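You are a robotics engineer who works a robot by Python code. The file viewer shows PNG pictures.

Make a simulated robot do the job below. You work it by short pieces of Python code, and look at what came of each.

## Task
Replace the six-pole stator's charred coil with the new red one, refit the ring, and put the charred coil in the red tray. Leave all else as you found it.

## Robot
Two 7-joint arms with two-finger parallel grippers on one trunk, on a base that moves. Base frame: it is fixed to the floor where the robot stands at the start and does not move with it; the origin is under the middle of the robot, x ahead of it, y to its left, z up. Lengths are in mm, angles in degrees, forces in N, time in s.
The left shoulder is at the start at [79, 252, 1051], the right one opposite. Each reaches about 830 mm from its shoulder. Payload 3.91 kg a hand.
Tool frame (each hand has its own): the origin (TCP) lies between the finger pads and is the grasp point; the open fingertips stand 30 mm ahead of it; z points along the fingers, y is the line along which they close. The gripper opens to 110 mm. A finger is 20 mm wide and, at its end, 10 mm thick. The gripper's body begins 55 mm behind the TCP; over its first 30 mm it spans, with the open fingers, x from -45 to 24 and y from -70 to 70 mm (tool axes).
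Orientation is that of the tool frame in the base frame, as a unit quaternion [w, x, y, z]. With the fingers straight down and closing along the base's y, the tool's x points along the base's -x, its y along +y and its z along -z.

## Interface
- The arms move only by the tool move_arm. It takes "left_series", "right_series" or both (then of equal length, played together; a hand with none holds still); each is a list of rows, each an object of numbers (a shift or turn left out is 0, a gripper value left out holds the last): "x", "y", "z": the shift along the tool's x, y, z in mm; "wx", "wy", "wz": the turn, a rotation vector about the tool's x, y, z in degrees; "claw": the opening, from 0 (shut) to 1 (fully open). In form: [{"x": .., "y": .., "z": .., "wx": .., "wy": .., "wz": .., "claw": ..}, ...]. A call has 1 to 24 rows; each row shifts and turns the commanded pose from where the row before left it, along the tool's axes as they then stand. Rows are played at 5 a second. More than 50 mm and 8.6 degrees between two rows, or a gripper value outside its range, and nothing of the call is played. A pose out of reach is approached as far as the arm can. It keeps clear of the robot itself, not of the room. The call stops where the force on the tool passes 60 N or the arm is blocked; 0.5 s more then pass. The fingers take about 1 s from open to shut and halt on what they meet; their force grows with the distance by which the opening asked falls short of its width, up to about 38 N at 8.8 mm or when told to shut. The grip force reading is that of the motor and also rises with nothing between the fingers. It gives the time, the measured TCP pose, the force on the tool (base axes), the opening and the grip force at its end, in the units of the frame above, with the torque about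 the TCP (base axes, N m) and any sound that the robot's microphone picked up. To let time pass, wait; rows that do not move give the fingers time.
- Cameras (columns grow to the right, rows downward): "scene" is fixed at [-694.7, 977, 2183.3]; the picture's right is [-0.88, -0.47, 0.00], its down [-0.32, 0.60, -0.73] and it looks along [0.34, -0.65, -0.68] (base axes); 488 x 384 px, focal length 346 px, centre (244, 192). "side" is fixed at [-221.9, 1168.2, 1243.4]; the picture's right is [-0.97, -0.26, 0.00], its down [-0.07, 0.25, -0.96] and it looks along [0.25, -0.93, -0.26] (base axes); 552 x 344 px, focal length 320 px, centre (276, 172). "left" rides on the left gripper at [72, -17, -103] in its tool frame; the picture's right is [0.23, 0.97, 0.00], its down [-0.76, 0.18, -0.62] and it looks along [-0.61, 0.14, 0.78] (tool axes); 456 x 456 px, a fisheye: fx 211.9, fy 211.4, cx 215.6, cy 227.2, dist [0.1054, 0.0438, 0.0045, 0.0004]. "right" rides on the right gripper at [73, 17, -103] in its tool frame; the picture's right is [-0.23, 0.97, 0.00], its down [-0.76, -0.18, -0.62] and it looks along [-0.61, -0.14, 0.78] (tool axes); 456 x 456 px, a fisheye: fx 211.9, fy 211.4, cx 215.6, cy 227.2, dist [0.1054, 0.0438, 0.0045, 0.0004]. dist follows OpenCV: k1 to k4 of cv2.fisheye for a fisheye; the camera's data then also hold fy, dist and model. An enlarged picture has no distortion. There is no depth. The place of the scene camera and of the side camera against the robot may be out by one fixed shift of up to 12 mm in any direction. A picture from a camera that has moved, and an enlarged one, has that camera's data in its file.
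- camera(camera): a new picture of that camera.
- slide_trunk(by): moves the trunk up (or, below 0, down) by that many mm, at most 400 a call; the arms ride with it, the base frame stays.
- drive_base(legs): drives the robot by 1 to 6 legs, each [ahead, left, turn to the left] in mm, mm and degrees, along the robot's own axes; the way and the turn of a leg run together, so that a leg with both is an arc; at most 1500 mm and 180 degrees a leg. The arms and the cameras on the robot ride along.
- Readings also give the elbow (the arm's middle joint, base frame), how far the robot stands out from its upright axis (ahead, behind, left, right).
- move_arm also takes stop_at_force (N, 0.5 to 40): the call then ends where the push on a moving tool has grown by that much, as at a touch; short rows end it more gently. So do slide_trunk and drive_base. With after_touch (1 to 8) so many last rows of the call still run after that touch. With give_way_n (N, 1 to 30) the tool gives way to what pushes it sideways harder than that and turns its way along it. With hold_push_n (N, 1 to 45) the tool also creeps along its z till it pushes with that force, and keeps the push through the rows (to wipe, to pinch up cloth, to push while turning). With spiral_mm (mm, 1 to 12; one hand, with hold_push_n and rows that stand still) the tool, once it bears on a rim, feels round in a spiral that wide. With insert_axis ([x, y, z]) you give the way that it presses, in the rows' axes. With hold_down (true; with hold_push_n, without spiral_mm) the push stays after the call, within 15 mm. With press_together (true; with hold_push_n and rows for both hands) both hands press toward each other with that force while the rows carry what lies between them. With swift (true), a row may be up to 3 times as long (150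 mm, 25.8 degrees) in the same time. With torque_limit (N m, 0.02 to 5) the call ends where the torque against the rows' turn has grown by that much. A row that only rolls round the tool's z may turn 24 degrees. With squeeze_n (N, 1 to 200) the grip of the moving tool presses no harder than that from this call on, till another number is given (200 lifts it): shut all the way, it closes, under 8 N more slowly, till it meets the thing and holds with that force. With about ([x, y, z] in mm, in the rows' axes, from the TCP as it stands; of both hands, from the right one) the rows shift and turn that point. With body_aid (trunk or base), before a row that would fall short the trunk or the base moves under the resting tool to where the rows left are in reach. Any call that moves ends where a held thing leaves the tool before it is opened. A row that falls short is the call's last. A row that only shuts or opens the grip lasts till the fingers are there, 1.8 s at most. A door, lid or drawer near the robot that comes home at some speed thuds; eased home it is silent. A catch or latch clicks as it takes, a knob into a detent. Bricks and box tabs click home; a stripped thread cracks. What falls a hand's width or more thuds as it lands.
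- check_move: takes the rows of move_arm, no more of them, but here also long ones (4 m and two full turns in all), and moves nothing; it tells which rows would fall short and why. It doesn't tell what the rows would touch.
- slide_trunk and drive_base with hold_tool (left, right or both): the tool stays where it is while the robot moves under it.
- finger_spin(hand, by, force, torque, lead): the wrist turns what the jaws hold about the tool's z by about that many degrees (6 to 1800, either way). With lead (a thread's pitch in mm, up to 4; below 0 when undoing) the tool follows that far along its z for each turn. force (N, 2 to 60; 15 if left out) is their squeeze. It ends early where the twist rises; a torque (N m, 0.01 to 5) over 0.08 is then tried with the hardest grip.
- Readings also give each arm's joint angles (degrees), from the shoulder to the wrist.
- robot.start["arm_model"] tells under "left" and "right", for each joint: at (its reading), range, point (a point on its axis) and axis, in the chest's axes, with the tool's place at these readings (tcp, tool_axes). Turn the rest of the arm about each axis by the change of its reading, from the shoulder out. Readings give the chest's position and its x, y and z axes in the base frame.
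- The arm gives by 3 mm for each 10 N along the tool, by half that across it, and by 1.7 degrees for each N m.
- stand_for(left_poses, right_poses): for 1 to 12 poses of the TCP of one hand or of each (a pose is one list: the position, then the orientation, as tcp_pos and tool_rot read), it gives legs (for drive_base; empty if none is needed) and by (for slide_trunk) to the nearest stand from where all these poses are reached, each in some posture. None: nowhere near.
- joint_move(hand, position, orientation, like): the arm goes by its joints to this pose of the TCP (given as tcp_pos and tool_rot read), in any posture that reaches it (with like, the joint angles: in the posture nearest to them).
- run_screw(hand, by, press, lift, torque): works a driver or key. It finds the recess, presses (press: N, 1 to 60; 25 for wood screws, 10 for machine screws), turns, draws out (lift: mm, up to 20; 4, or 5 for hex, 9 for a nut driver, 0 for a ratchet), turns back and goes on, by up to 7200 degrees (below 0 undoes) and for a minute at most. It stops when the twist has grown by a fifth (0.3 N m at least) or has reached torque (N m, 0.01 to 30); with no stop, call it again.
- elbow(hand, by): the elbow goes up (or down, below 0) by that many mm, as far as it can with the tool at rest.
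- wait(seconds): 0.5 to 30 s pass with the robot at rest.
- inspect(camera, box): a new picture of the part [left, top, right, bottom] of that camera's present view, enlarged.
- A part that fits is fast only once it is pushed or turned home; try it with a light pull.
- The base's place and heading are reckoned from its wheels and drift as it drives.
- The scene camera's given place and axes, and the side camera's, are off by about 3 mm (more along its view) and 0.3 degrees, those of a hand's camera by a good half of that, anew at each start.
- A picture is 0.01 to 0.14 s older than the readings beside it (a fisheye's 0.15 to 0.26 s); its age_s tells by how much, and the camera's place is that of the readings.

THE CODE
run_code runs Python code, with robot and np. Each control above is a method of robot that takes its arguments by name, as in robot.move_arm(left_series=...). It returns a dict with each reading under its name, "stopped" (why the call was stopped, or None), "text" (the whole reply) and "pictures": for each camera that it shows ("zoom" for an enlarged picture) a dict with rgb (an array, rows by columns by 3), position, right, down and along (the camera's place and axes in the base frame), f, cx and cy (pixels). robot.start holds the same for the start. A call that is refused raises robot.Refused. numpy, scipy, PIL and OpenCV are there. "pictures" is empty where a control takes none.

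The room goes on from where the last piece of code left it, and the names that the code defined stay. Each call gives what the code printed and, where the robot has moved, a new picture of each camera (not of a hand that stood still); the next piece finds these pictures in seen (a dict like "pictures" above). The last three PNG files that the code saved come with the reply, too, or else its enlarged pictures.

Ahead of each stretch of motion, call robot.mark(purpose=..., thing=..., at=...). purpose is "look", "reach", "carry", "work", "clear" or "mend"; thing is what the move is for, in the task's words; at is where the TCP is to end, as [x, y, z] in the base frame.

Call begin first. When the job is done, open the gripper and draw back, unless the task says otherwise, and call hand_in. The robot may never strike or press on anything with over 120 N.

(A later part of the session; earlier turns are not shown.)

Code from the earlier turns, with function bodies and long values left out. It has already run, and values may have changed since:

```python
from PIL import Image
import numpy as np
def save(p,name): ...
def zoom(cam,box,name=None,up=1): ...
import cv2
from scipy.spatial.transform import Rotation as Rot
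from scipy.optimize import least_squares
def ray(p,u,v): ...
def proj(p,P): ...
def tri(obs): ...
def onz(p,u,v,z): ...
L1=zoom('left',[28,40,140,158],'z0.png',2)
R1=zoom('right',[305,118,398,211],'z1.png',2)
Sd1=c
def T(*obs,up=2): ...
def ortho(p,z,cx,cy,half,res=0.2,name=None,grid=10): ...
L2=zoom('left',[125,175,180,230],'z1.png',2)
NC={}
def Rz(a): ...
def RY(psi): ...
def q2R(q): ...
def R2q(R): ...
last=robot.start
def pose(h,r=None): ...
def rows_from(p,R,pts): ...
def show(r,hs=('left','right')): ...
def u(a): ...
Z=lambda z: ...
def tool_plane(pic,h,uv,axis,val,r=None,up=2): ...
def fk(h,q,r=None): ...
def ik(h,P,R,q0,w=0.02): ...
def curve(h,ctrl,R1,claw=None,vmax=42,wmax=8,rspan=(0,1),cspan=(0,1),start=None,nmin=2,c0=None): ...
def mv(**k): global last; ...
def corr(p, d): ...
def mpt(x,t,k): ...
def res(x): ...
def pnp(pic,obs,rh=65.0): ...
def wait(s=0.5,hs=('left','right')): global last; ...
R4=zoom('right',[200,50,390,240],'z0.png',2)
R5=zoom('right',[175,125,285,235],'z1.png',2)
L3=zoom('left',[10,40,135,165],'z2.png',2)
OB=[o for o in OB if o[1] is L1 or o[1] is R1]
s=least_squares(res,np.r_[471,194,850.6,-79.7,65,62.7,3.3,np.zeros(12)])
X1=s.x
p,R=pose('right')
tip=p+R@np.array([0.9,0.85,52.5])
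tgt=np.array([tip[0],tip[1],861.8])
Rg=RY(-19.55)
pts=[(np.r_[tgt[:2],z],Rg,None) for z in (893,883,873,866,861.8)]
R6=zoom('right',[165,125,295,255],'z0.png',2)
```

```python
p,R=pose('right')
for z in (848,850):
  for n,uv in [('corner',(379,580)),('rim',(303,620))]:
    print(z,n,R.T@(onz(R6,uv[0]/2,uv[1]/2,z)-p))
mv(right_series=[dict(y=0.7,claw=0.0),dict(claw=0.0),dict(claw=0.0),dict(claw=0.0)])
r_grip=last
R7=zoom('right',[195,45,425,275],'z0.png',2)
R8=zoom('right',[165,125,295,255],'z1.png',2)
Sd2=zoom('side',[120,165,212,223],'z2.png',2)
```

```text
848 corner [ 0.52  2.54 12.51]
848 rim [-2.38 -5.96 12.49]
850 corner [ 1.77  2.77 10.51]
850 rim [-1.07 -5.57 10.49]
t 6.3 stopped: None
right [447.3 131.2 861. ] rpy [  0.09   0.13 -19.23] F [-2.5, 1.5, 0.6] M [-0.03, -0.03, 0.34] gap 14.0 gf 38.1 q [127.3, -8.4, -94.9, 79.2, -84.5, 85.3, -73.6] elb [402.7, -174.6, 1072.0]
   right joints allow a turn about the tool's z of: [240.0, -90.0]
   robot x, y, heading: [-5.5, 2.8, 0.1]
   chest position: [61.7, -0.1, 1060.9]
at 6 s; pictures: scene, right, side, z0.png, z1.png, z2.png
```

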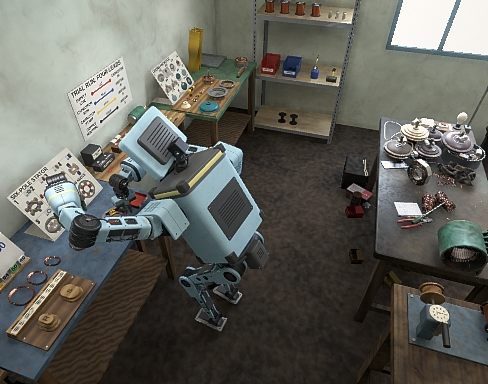

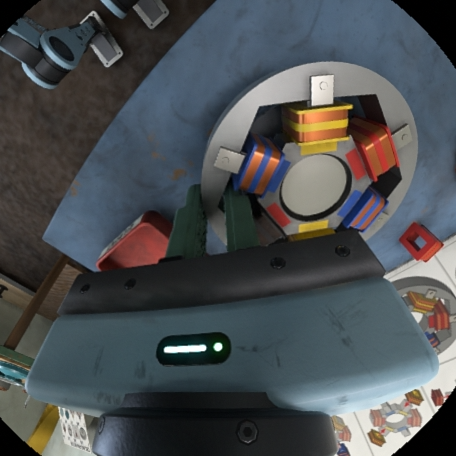

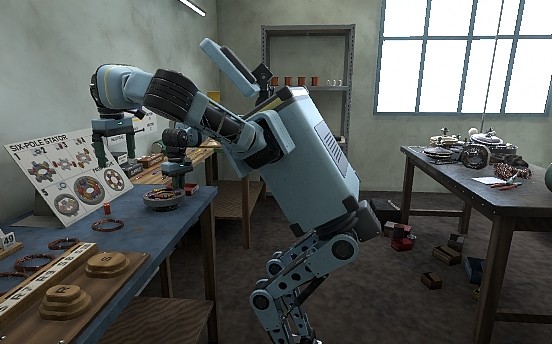

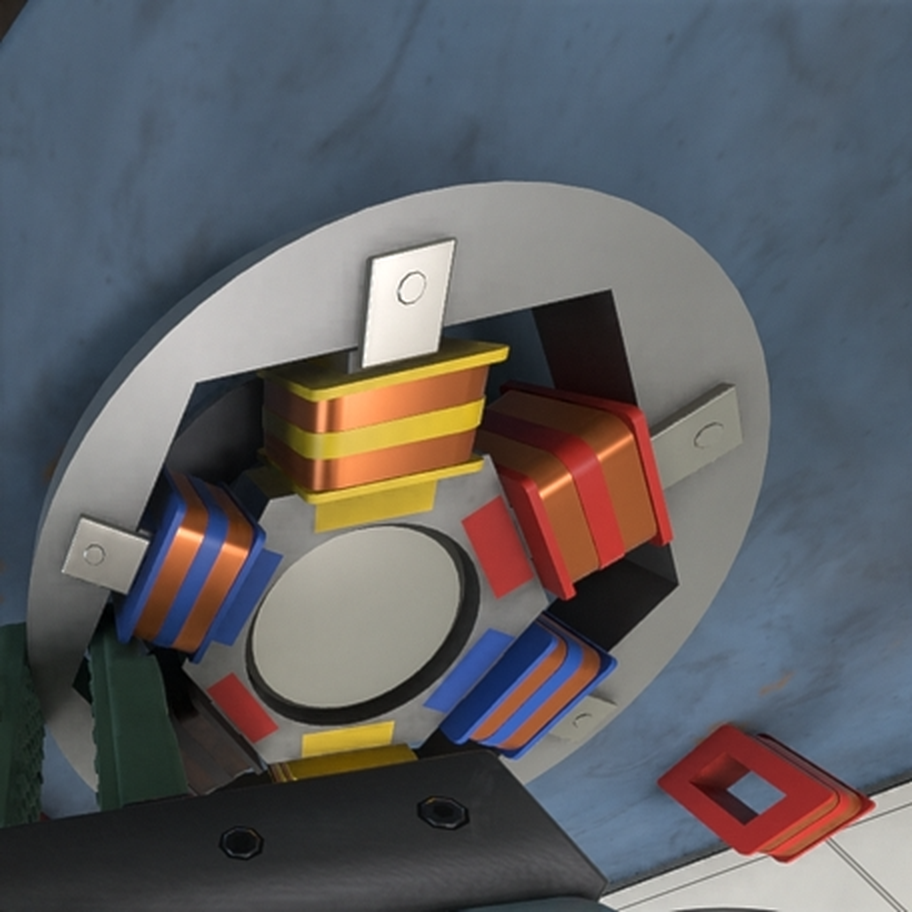

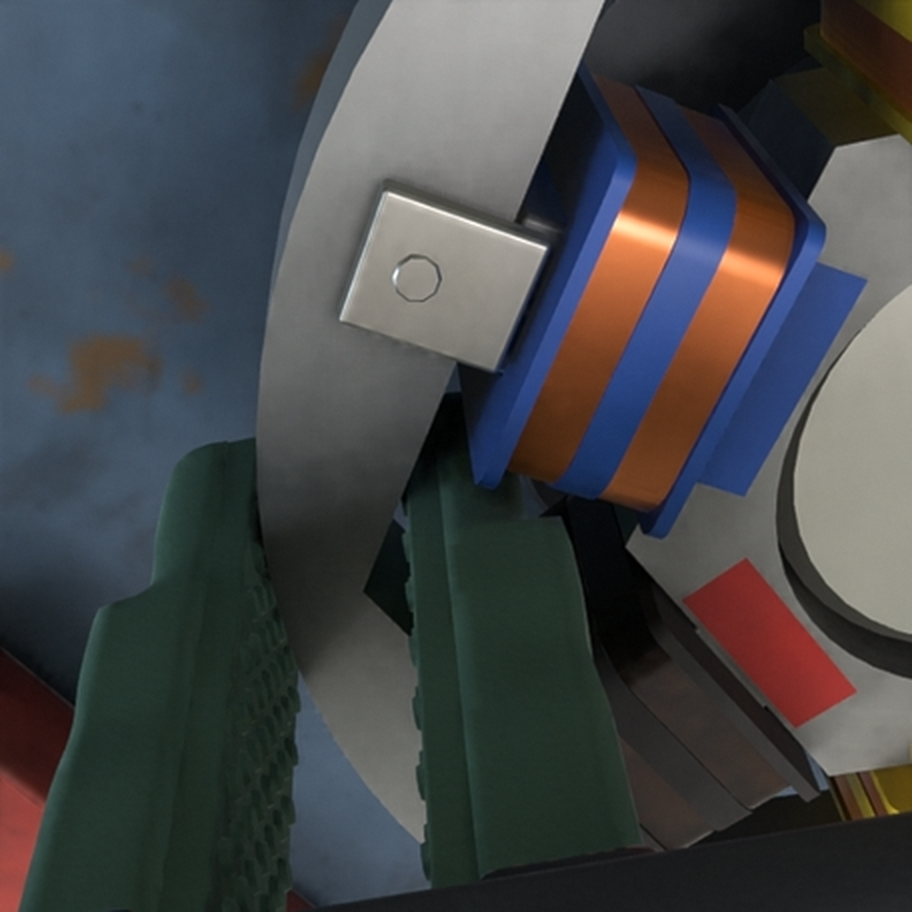

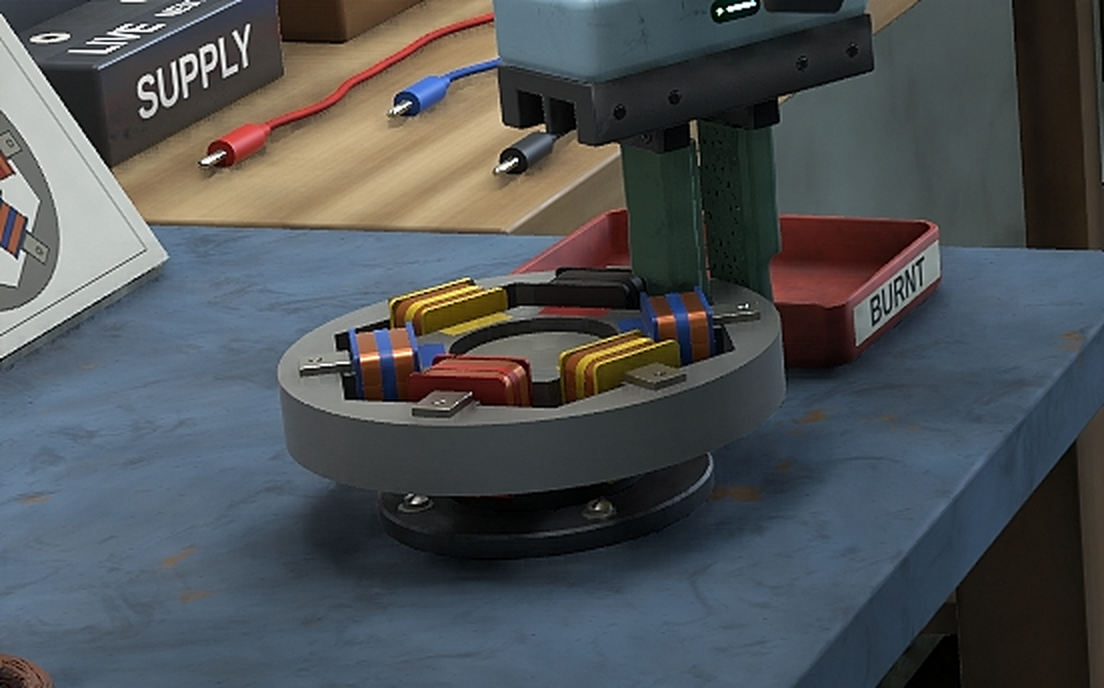

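```python
robot.mark(purpose='carry',thing='ring',at=[400.,-215.,960.])
mv(right_series=[dict(x=0.3,wz=-0.4,z=-2),dict(z=-3),dict(z=-3)],stop_at_force=18)
R9=zoom('right',[195,45,425,275],'z0.png',2)
Sd3=zoom('side',[120,165,212,223],'z2.png',2)
```

```text
t 7.3 stopped: None
right [446.1 131.8 863.3] rpy [ -0.89   0.43 -19.  ] F [-2.0, 4.0, -9.5] M [-0.44, 0.16, 0.25] gap 14.0 gf 38.1 q [127.6, -8.9, -94.7, 78.3, -83.8, 86.3, -74.0] elb [399.7, -171.1, 1075.4]
   right joints allow a turn about the tool's z of: [230.0, -90.0]
   robot x, y, heading: [-5.5, 2.9, 0.1]
   chest position: [63.1, 0.9, 1060.8]
at 7 s; pictures: scene, side, z0.png, z2.png
```

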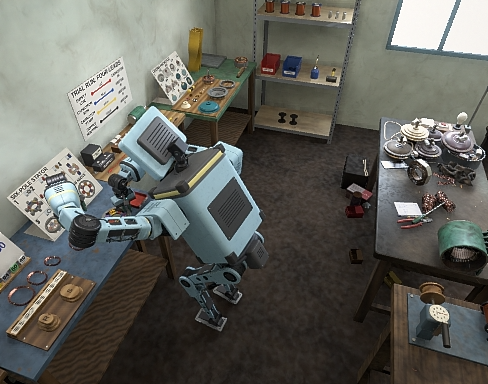

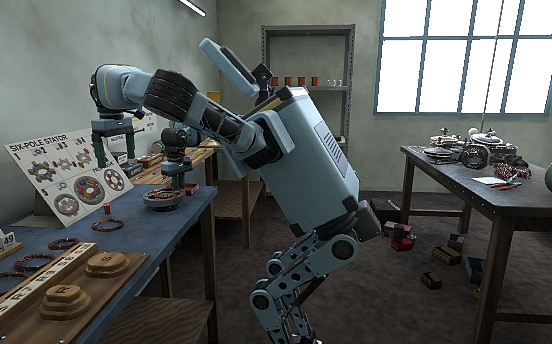

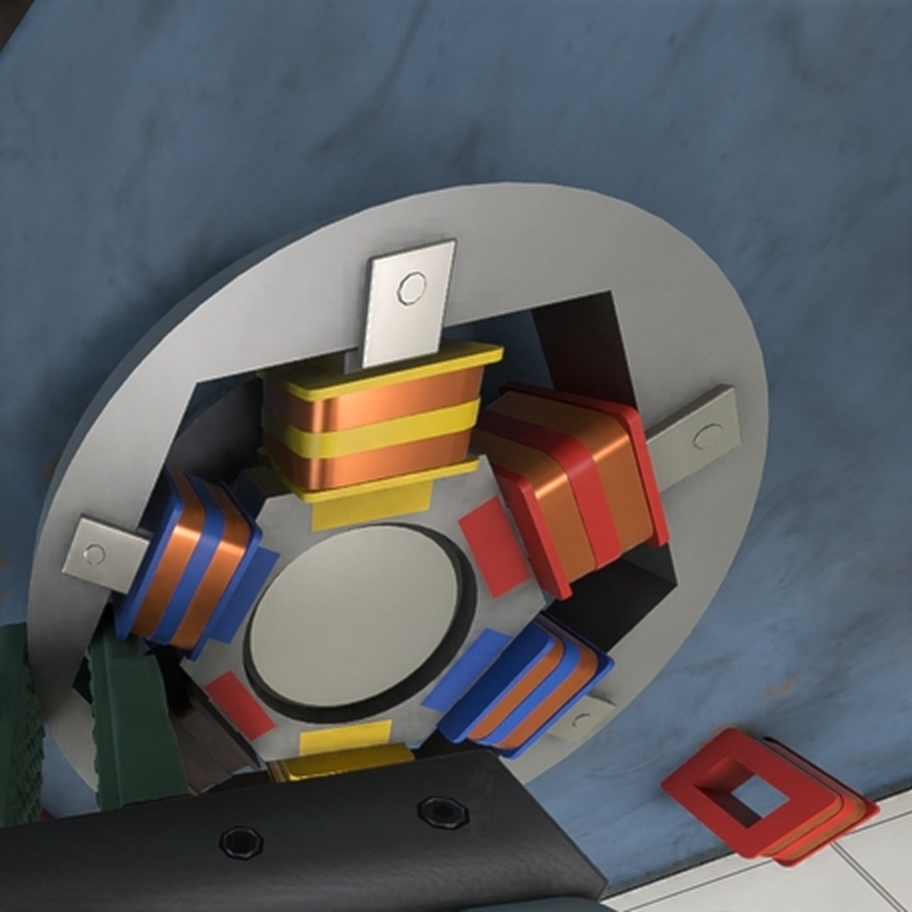

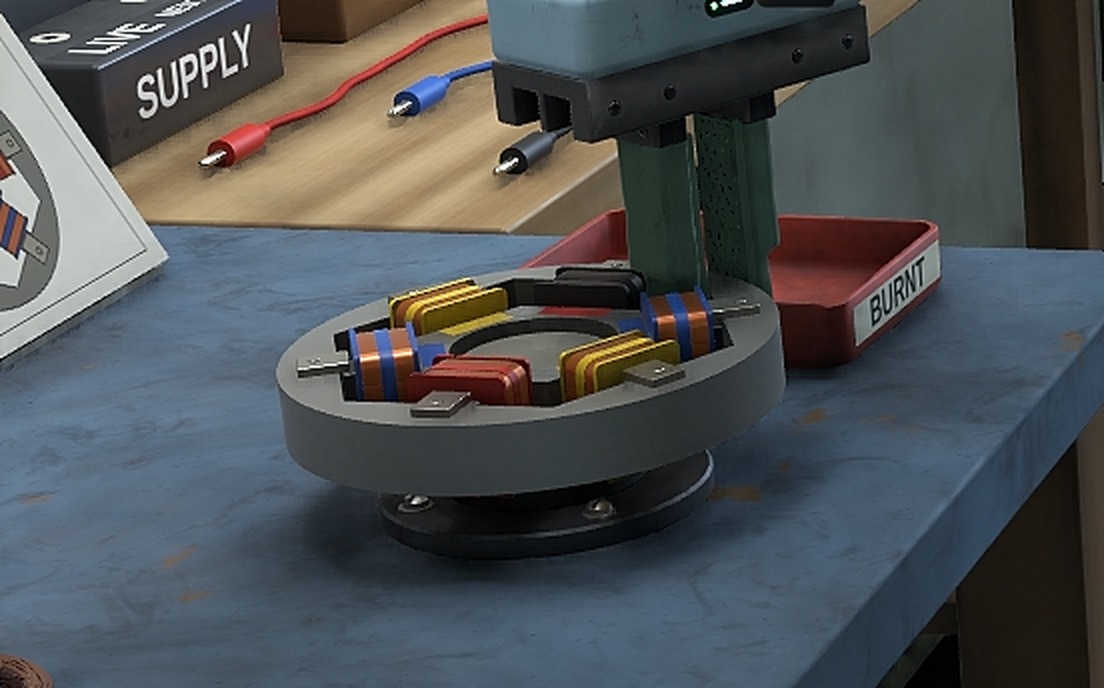

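```python
mv(right_series=[dict(x=0.5,y=0.3,wx=-1.1,z=-1),dict(z=-3),dict(z=-4)],stop_at_force=15)
R9=zoom('right',[195,45,425,275],'z0.png',2)
Sd3=zoom('side',[120,165,212,223],'z2.png',2)
```

```text
t 8.2 stopped: None
right [445.8 131.3 870.5] rpy [ -0.42   0.39 -19.34] F [-2.4, 3.7, -11.4] M [-0.59, 0.27, 0.2] gap 14.0 gf 38.3 q [128.2, -8.6, -94.1, 78.9, -83.6, 86.5, -73.7] elb [400.6, -172.9, 1078.9]
   right joints allow a turn about the tool's z of: [240.0, -90.0]
   robot x, y, heading: [-5.5, 2.8, 0.1]
   chest position: [63.1, 0.8, 1060.8]
at 8 s; pictures: scene, right, side, z0.png, z2.png
```

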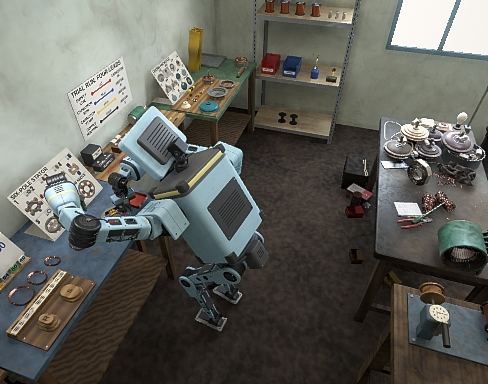

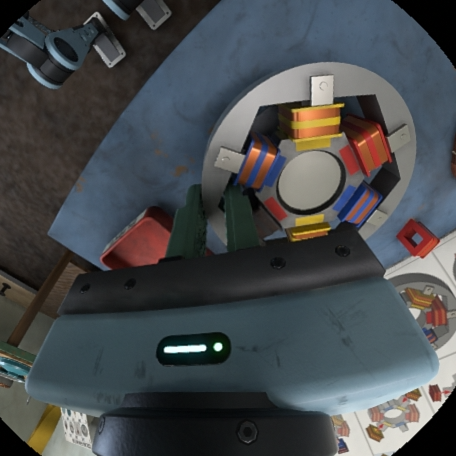

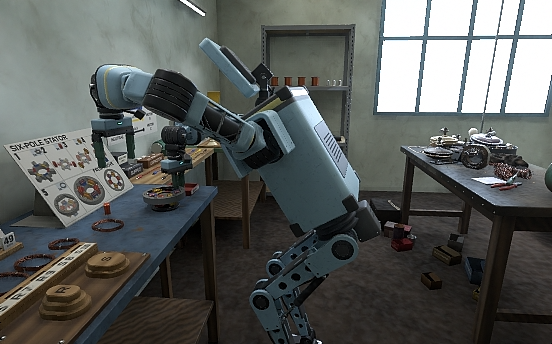

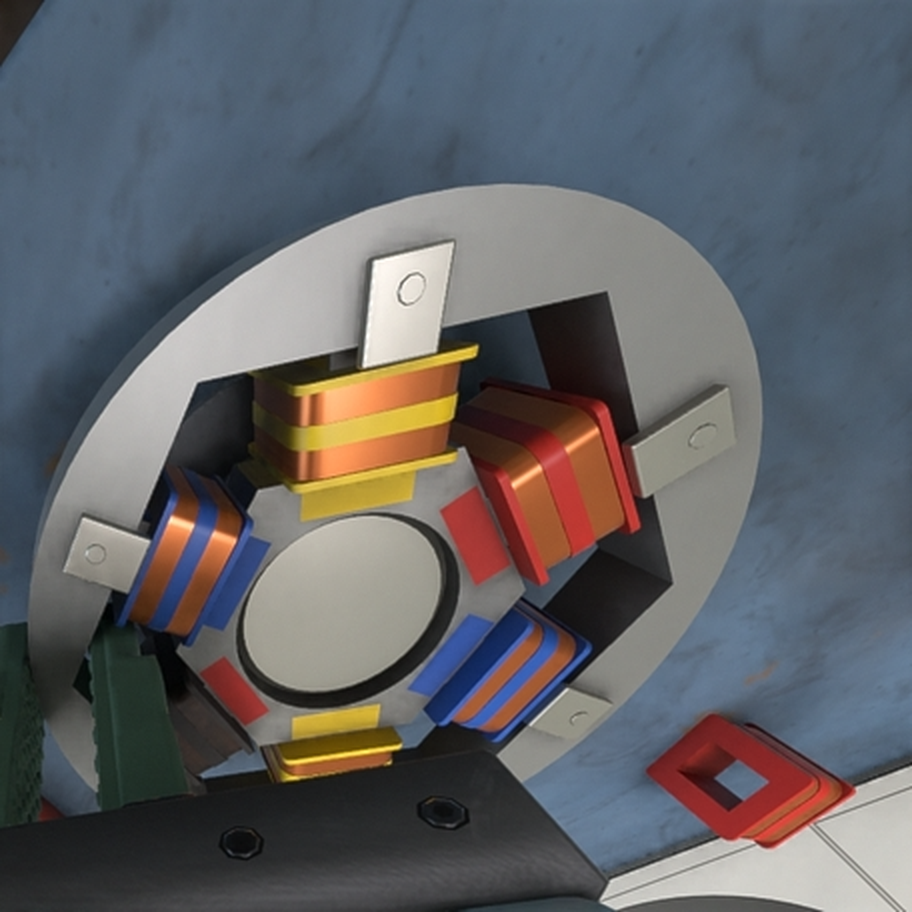

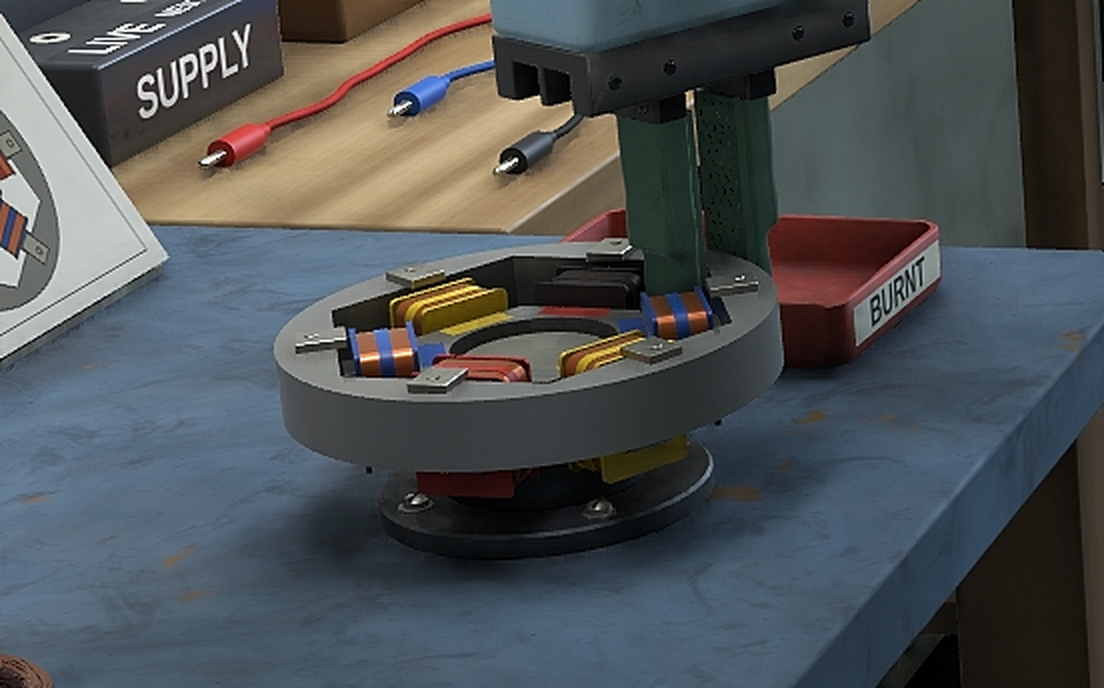

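```python
def Rx(a): return Rot.from_euler('x',a,degrees=True).as_matrix()
def Ry(a): return Rot.from_euler('y',a,degrees=True).as_matrix()
Rc=RY(-19.4)@Rx(-1.1);Rc2=RY(-19.4)@Rx(-1.9)
d=np.array([-0.3,0.7,0])
pts=[(d+Z(z),Rc2,None) for z in (3,8,14,20,27)]
mv(right_series=rows_from(np.zeros(3),Rc,pts),stop_at_force=15)
r_lift=last
R10=zoom('right',[195,45,425,275],'z0.png',2)
Sd4=zoom('side',[120,160,212,218],'z2.png',2)
```

```text
t 9.9 stopped: None
right [446.2 131.6 901.5] rpy [  1.56   0.38 -19.22] F [0.0, 0.7, -10.5] M [-0.63, 0.25, -0.01] gap 14.1 gf 38.2 q [130.5, -7.3, -91.3, 80.2, -82.4, 87.5, -73.4] elb [400.3, -180.7, 1092.2]
   right joints allow a turn about the tool's z of: [230.0, -90.0]
   robot x, y, heading: [-5.5, 2.8, 0.1]
   chest position: [63.2, 0.6, 1060.8]
at 10 s; pictures: scene, right, side, z0.png, z2.png
```

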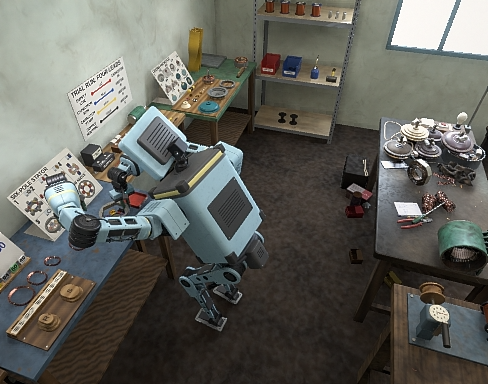

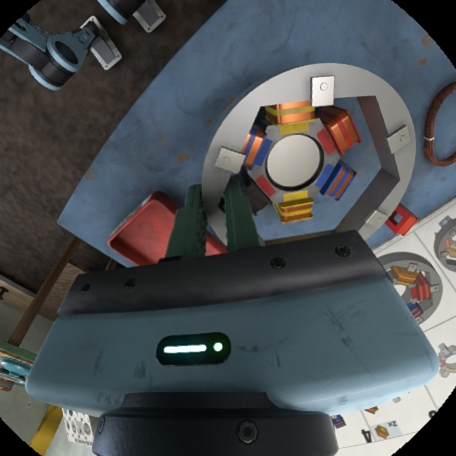

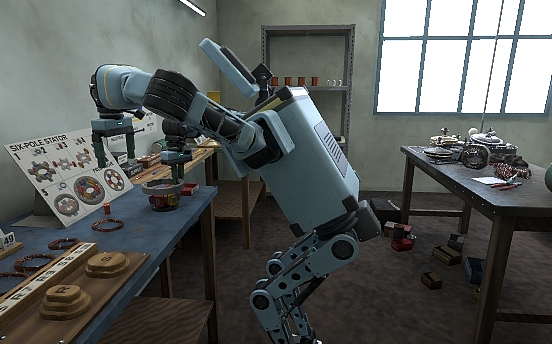

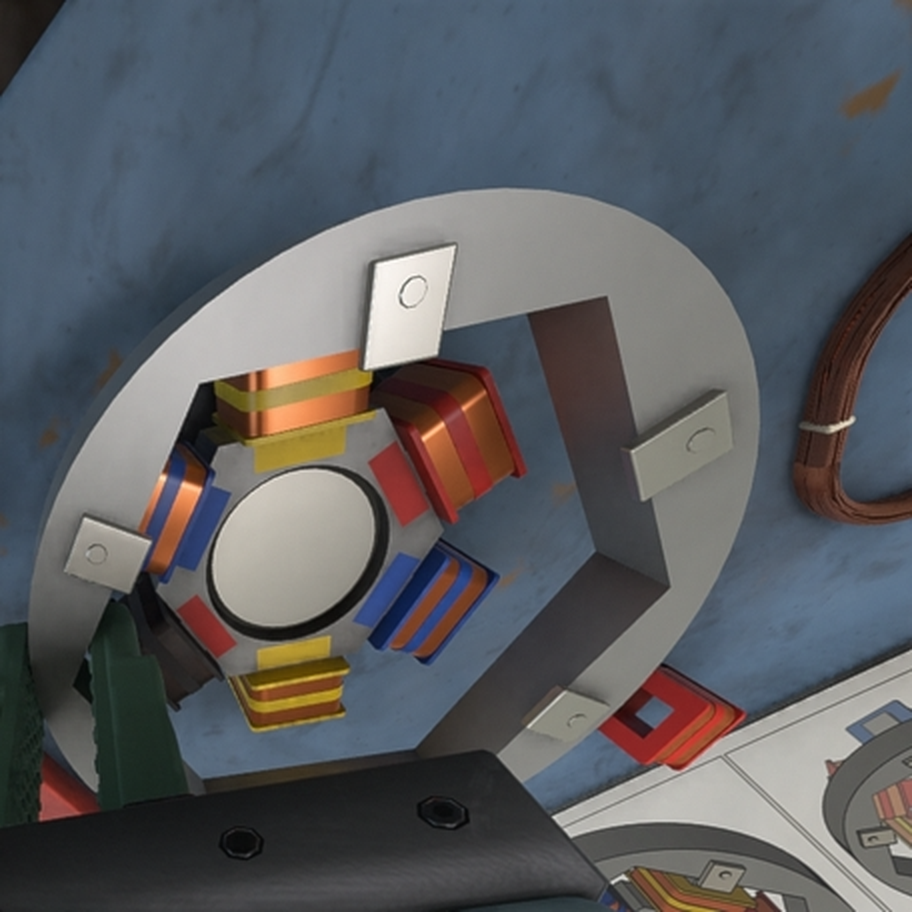

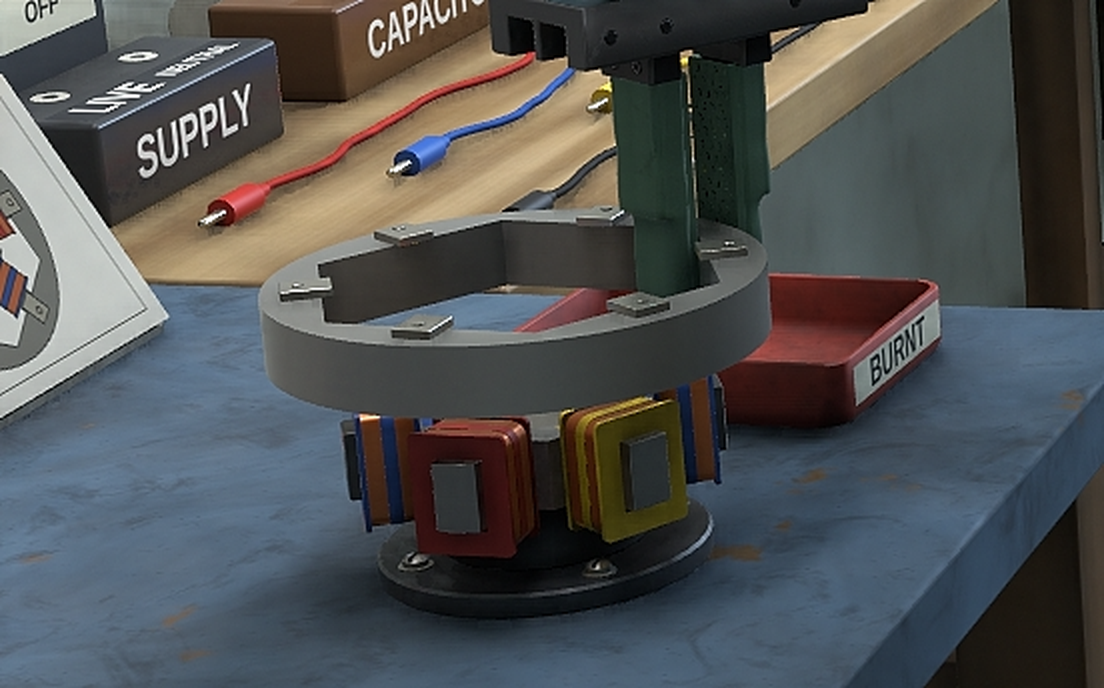

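```python
def pnp2(pic,obs,x0,rh=64.7,rr=62.6,hr=3.3):
    def f(x):
        Rm=Rot.from_rotvec([x[4],x[5],0],degrees=True).as_matrix();r=[]
        for t,k,uv in obs:
            P=x[:3]+Rm@mpt(np.r_[0,0,0,x[3],rh,rr,hr],t,k)
            r+=list(proj(pic,P)[0]*2-np.array(uv)-.5)
        return r
    s=least_squares(f,x0);return s.x,np.sqrt(np.mean(s.fun**2))
o7=[('riv',5,(94,554)),('riv',4,(412,287)),('riv',3,(709,435)),('riv',2,(583,721)),('hex',4,(196,383)),('hex',3,(611,289)),('hex',2,(678,583)),('hex',5,(72,688))]
o10=[('riv',5,(96,553)),('riv',4,(413,291)),('riv',3,(701,440)),('riv',2,(576,720)),('hex',4,(199,384)),('hex',3,(607,296)),('hex',2,(669,588)),('hex',5,(74,686))]
x0=[470,194,850,-79.6,0,0]
print(pnp2(R7,o7,x0),pnp2(R7,o10,x0),pnp2(R10,o10,x0))
p,R=pose('right')
rows=curve('right',[p+Z(35),[430,0,935],[400,-215,935]],R,vmax=30)
print(len(rows),robot.check_move(right_series=rows)['text'])
mv(right_series=rows)
R11=zoom('right',[195,45,425,275],'z0.png',2)
```

```text
(array([470.9 , 194.39, 848.34, -81.21,  -0.38,  -0.08]), np.float64(0.5713452643723159)) (array([471.63, 194.28, 847.03, -81.78,  -0.64,   0.13]), np.float64(0.7635379597804506)) (array([473.01, 192.9 , 890.57, -81.8 ,   0.62,  -0.35]), np.float64(0.7642270124155325))
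16 every row is in reach
t 13.6 stopped: None
right [ 398.7 -214.8  933. ] rpy [  1.66   0.51 -19.22] F [-1.9, -1.4, -12.7] M [-0.71, 0.27, 0.05] gap 14.1 gf 38.0 q [133.8, 55.0, -88.0, 129.3, -77.9, 92.7, -85.8] elb [288.2, -509.6, 1092.2]
   right joints allow a turn about the tool's z of: [260.0, -80.0]
   robot x, y, heading: [-5.5, 2.8, 0.1]
   chest position: [62.1, 0.3, 1062.3]
at 14 s; pictures: scene, right, side, z0.png
```

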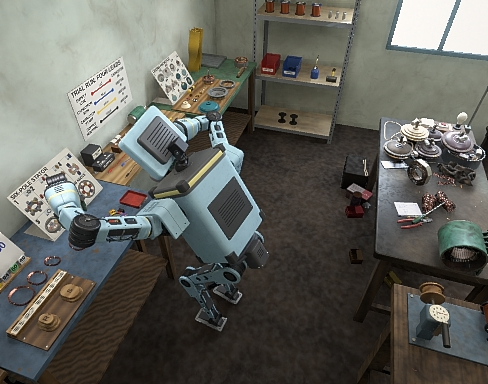

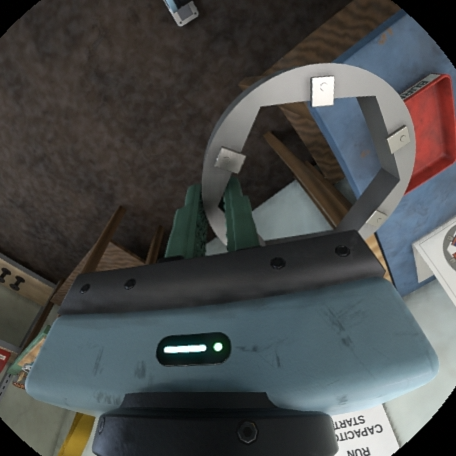

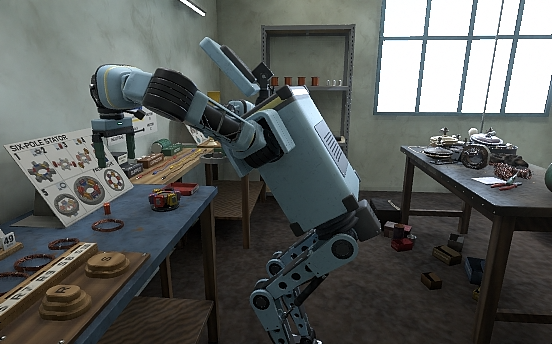

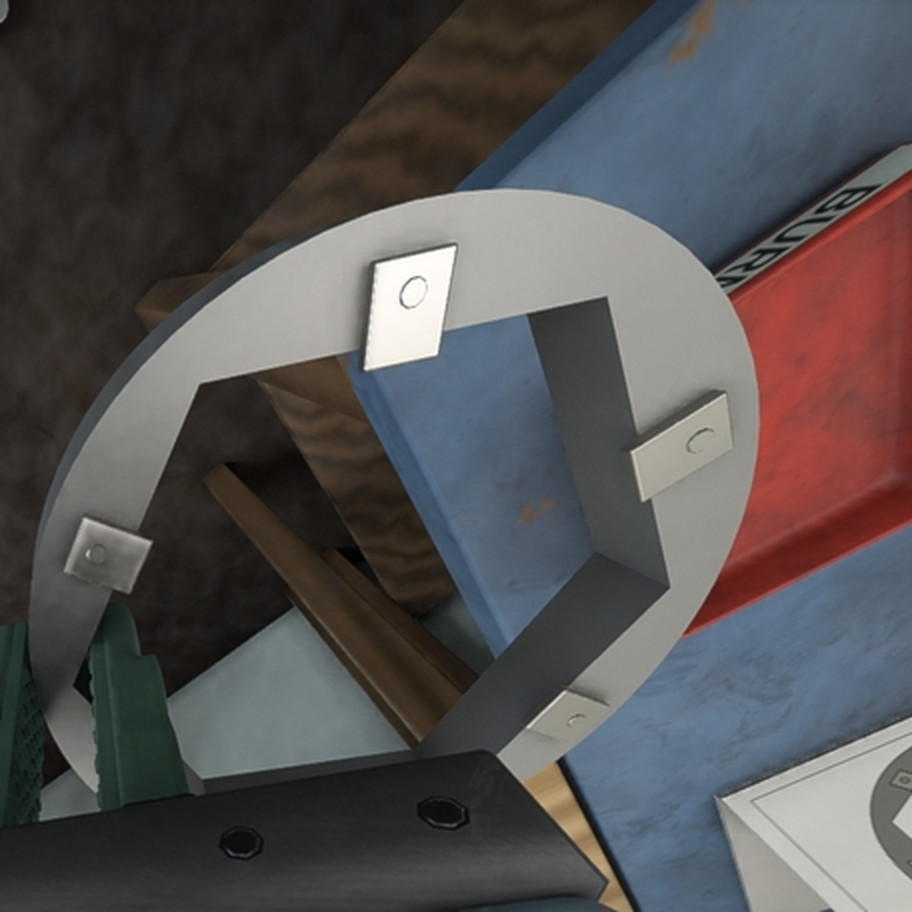

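```python
L5=zoom('left',[32,55,125,148],'z1.png',2)
Sd5=zoom('side',[120,165,212,223],'z2.png',2)
C=np.array([470.3,194.4,0]);A=-79.6
cc=C+46*u(A)
q,e=ik('left',cc+Z(985),RY(A),np.array([160,40,-90,105,80,-100,-20.]));print(q,e)
robot.mark(purpose='reach',thing='charred coil',at=[float(cc[0]),float(cc[1]),860.])
last=robot.joint_move(hand='left',position=[float(v) for v in cc+Z(985)],orientation=R2q(RY(A)),like=[float(v) for v in q]);show(last)
```

```text
[141.35  36.71 -91.57 106.62 106.88 -94.8   -9.19] 0.0021008867830750195
t 19.3 stopped: None
left [479.9 148.6 984.2] rpy [ -0.23   0.1  -79.61] F [-0.5, -0.1, -1.5] M [0.01, -0.03, 0.01] gap 109.9 gf 0.1 q [139.1, 36.7, -88.6, 106.3, 105.8, -96.9, -8.8] elb [350.4, 423.6, 1130.2]
right [ 399.7 -214.2  935.4] rpy [  2.03   0.35 -19.33] F [0.2, 0.1, -10.3] M [-0.65, 0.27, 0.02] gap 14.1 gf 38.3 q [134.6, 55.1, -88.2, 129.3, -77.5, 92.5, -85.8] elb [289.7, -509.0, 1091.6]
   robot x, y, heading: [-5.5, 2.8, 0.1]
   chest position: [62.3, 0.6, 1061.9]
at 19 s; pictures: scene, left, side, z1.png, z2.png
```

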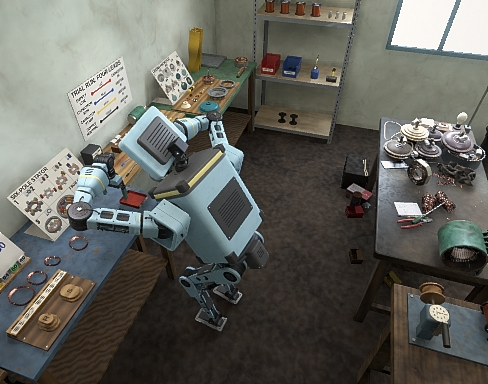

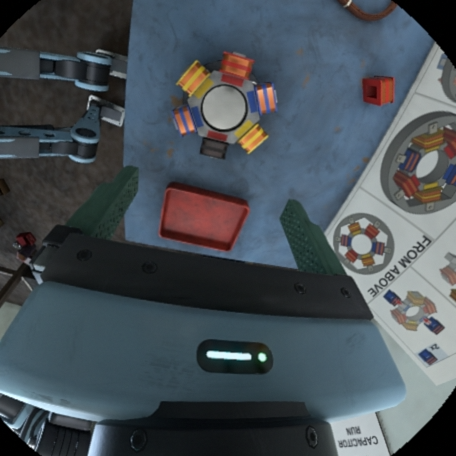

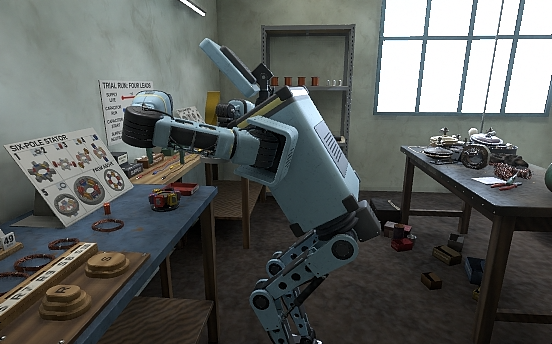

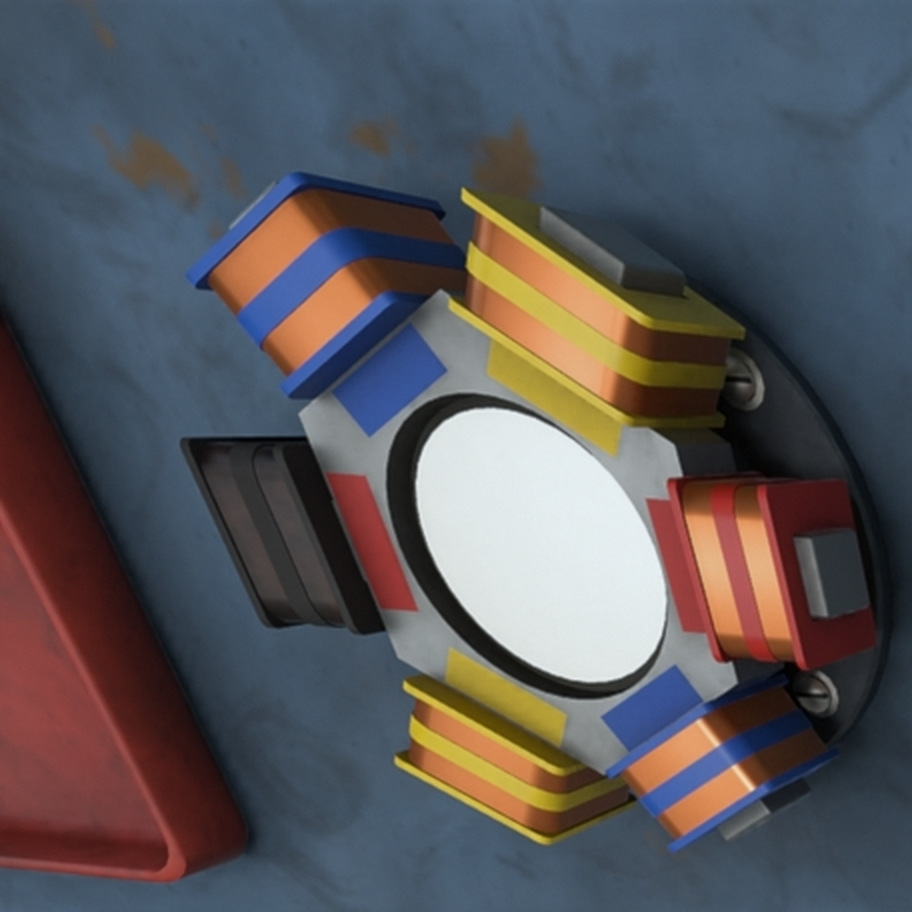

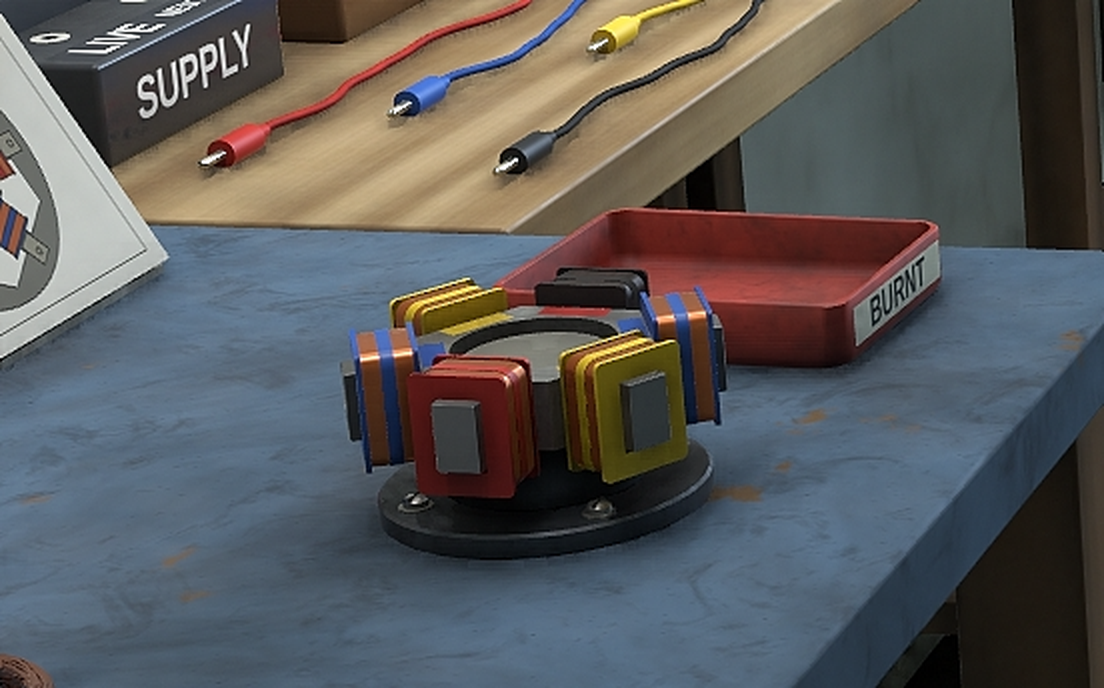

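```python
L6=zoom('left',[165,45,285,165],'z0.png',2)
L7=zoom('left',[355,68,401,114],'z1.png',2)
L8=zoom('left',[150,160,260,270])
r_l1=last
ortho(L6,857,470,194,70,res=0.15,name='z2.png',grid=10)
```

```text
at 19 s; pictures: z0.png, z1.png, z2.png
```

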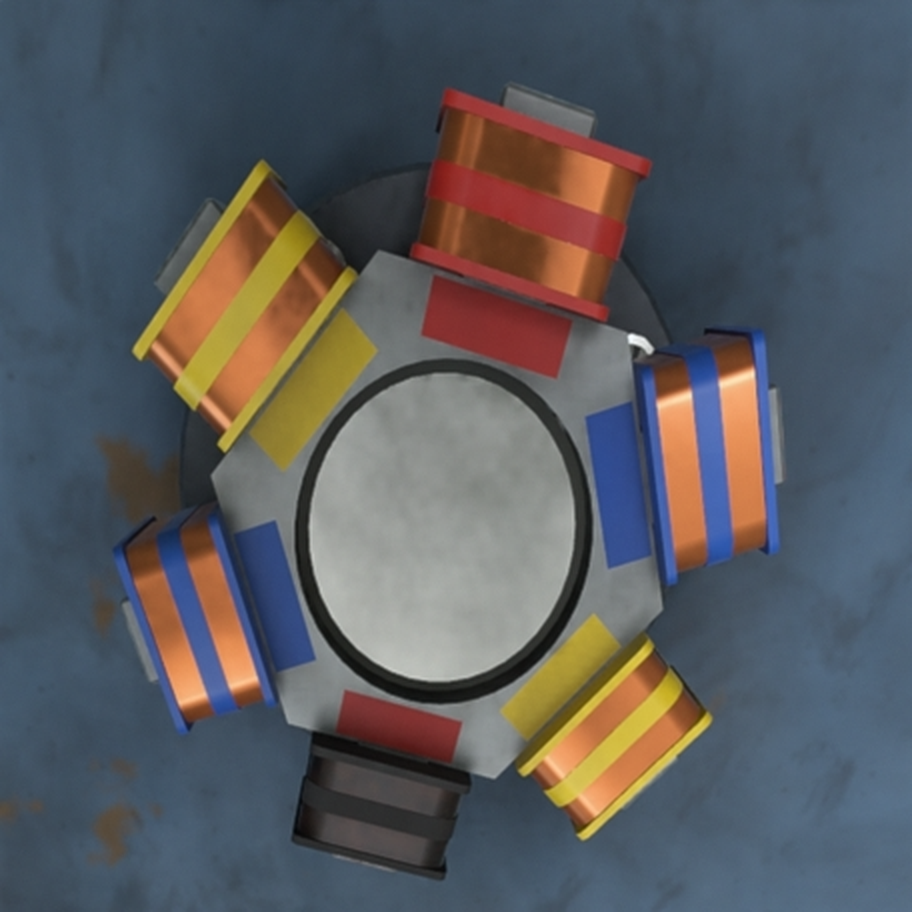

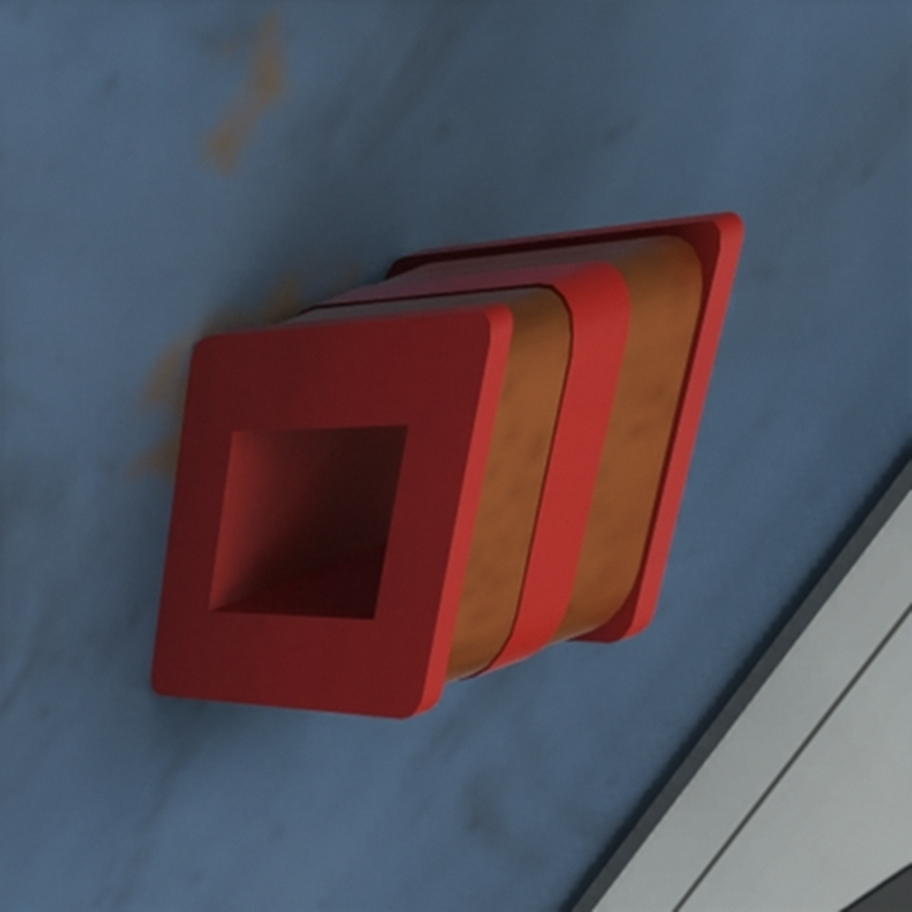

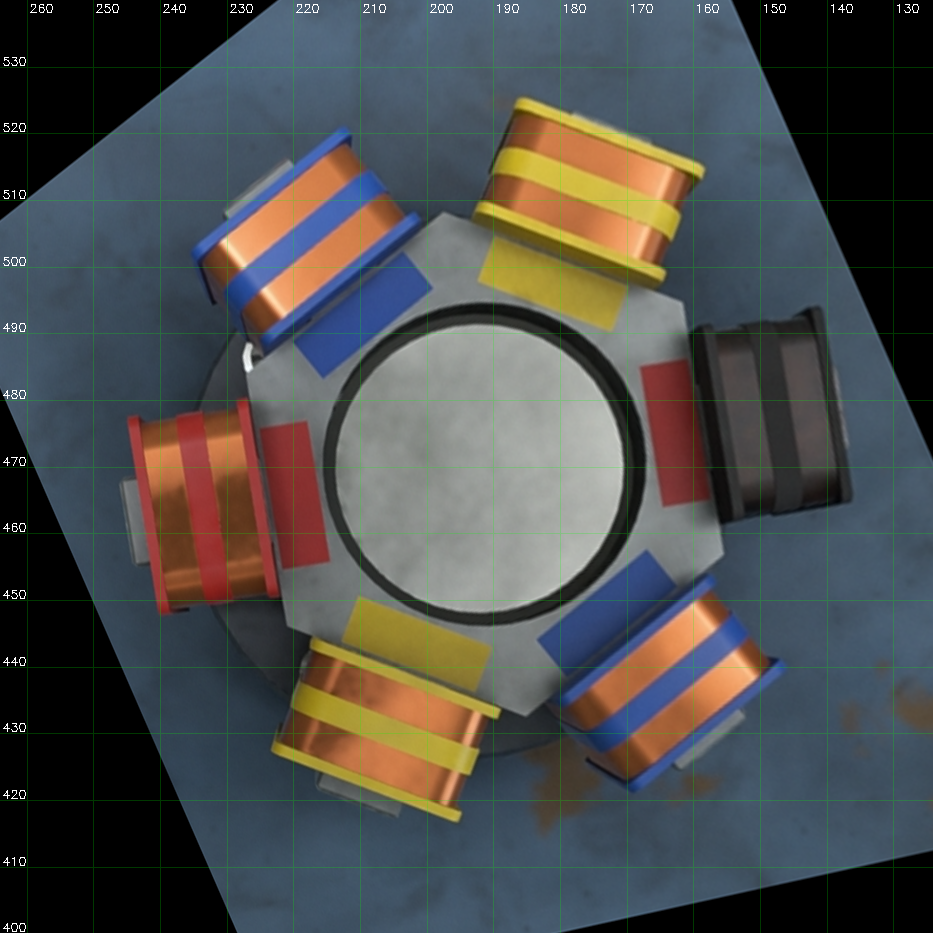

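```python
# label inner corners: (k, side) side +1 = counter-clockwise
def hpt(x,t,k,s,g):
    if t=='lab': return x[:3]+g[0]*u(x[3]+60*k)+s*g[1]*u(x[3]+60*k+90)+Z(0.1)
    return x[:3]+g[2]*u(x[3]+60*k+30)
hL6=[('lab',0,-1,(345,690)),('lab',0,1,(462,721)),('lab',1,-1,(500,711)),('lab',1,1,(596,613)),('lab',2,-1,(608,568)),('lab',2,1,(585,415)),('lab',3,-1,(556,379)),('lab',3,1,(421,335)),('lab',4,-1,(378,351)),('lab',4,1,(283,473)),('lab',5,-1,(276,520)),('lab',5,1,(315,659)),
 ('hex',0,0,(496,779)),('hex',1,0,(663,608)),('hex',3,0,(378,251)),('hex',4,0,(211,477)),('hex',5,0,(287,723))]
hL5=[('lab',0,-1,(366,476)),('lab',0,1,(418,611)),('lab',1,-1,(450,647)),('lab',1,1,(568,714)),('lab',2,-1,(601,717)),('lab',2,1,(676,664)),('lab',3,1,(646,499)),('lab',4,-1,(615,456)),('lab',4,1,(486,376)),('lab',5,-1,(447,370)),('lab',5,1,(369,437)),('hex',0,0,(397,657)),('hex',5,0,(299,413)),('hex',4,0,(443,289))]
hR4=[('lab',0,-1,(254,661)),('lab',0,1,(306,727)),('lab',1,-1,(334,732)),('lab',1,1,(431,715)),('lab',2,-1,(461,698)),('lab',2,1,(522,606)),('lab',3,-1,(528,573)),('lab',3,1,(483,486)),('lab',4,-1,(452,478)),('lab',4,1,(332,504)),('lab',5,-1,(299,527)),('lab',5,1,(251,631)),('hex',2,0,(583,575)),('hex',3,0,(506,416))]
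def hubfit(pic,obs,g,x0=[470,194,850,-80],zfix=None):
    def f(x):
        r=[proj(pic,hpt(x,t,k,s,g))[0]*2-np.array(uv)-.5 for t,k,s,uv in obs]
        return np.r_[np.ravel(r),0 if zfix is None else 100*(x[2]-zfix)]
    s=least_squares(f,x0);return s.x,np.sqrt(np.mean(s.fun**2))
def fall(x):
    r=[]
    for pic,obs,d in ((L5,hL5,x[7:13]),(L6,hL6,x[7:13]),(R4,hR4,x[13:19])):
        r+=[proj(corr(pic,d),hpt(x,t,k,s,x[4:7]))[0]*2-np.array(uv)-.5 for t,k,s,uv in obs]
    return np.r_[np.ravel(r),x[7:10]/1.2,x[10:13]/.15,x[13:16]/1.2,x[16:19]/.15]
s=least_squares(fall,np.r_[470,194,850,-80,26.5,11,39,np.zeros(12)]);print(s.x,np.sqrt(np.mean(s.fun**2)))
G=s.x[4:7]
for pic,obs in ((L5,hL5),(L6,hL6),(R4,hR4)):print(hubfit(pic,obs,G))
for n,o in {'hole bn':[(L2,478,327),(L7,232,432)],'hole bf':[(L2,385,384),(L7,210,611)],'hole tf':[(L2,336,480),(L7,374,619)],'hole tn':[(L2,431,426),(L7,408,425)]}.items():print(n,T(*o),NC[n])
```

```text
[470.46 193.77 848.54 -80.2   26.02  11.    39.41   0.88  -2.21  -0.34
   0.29   0.17  -0.35  -0.18   0.28  -1.21   0.03  -0.25   0.35] 1.0789264697029701
(array([472.89, 193.32, 848.87, -80.82]), np.float64(0.9529542019996323))
(array([471.05, 190.54, 850.2 , -80.55]), np.float64(0.736001194184007))
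(array([470.92, 194.22, 847.34, -79.53]), np.float64(1.120370059350164))
hole bn (array([624.62, 299.25, 801.1 ]), [0.46, 0.46]) [620.98 300.55 806.45]
hole bf (array([635.21, 288.48, 801.19]), [0.5, 0.5]) [631.2  290.01 806.67]
hole tf (array([635.23, 288.53, 823.75]), [0.27, 0.27]) [631.01 290.05 828.7 ]
hole tn (array([624.74, 299.26, 824.18]), [0.39, 0.39]) [621.35 300.44 828.43]
at 19 s; pictures: none, as the robot has not moved
```

```python
hL1=[('lab',0,-1,(383,511)),('lab',0,1,(427,618)),('lab',1,-1,(453,648)),('lab',1,1,(546,700)),('lab',2,-1,(573,702)),('lab',2,1,(631,658)),('lab',4,-1,(582,489)),('lab',4,1,(477,428)),('lab',5,-1,(446,425)),('lab',5,1,(388,478))]
print(hubfit(L1,hL1,G,zfix=850),hubfit(L5,hL5,G,zfix=850))
a=ortho(L1,850.5,471,194,65,res=0.15,grid=0);b=ortho(L5,850.5,471,194,65,res=0.15,grid=0)
ga=cv2.cvtColor(a,cv2.COLOR_RGB2GRAY);gb=cv2.cvtColor(b,cv2.COLOR_RGB2GRAY)
Image.fromarray(np.dstack([ga,gb,gb])).save('z0.png')
Sd6=zoom('side',[100,165,205,230])
ga=cv2.cvtColor(np.asarray(Sd1['rgb']).astype(np.uint8),cv2.COLOR_RGB2GRAY);gb=cv2.cvtColor(np.asarray(Sd6['rgb']).astype(np.uint8),cv2.COLOR_RGB2GRAY)
Image.fromarray(np.dstack([ga,gb,gb])[100:260,220:460]).resize((1200,800),Image.LANCZOS).save('z1.png')
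print(L1['position'],L5['position'],L1['right']*100,L5['right']*100)
```

```text
(array([471.93, 193.29, 850.  , -79.59]), np.float64(1.1318720022600905)) (array([472.68, 194.03, 850.  , -80.84]), np.float64(1.0603549095181006))
[ 408.   370.6 1148.3] [ 409.2  371.6 1145.8] [-22.84  97.36   0.04] [-22.73  97.38   0.08]
at 19 s; pictures: z0.png, z1.png
```

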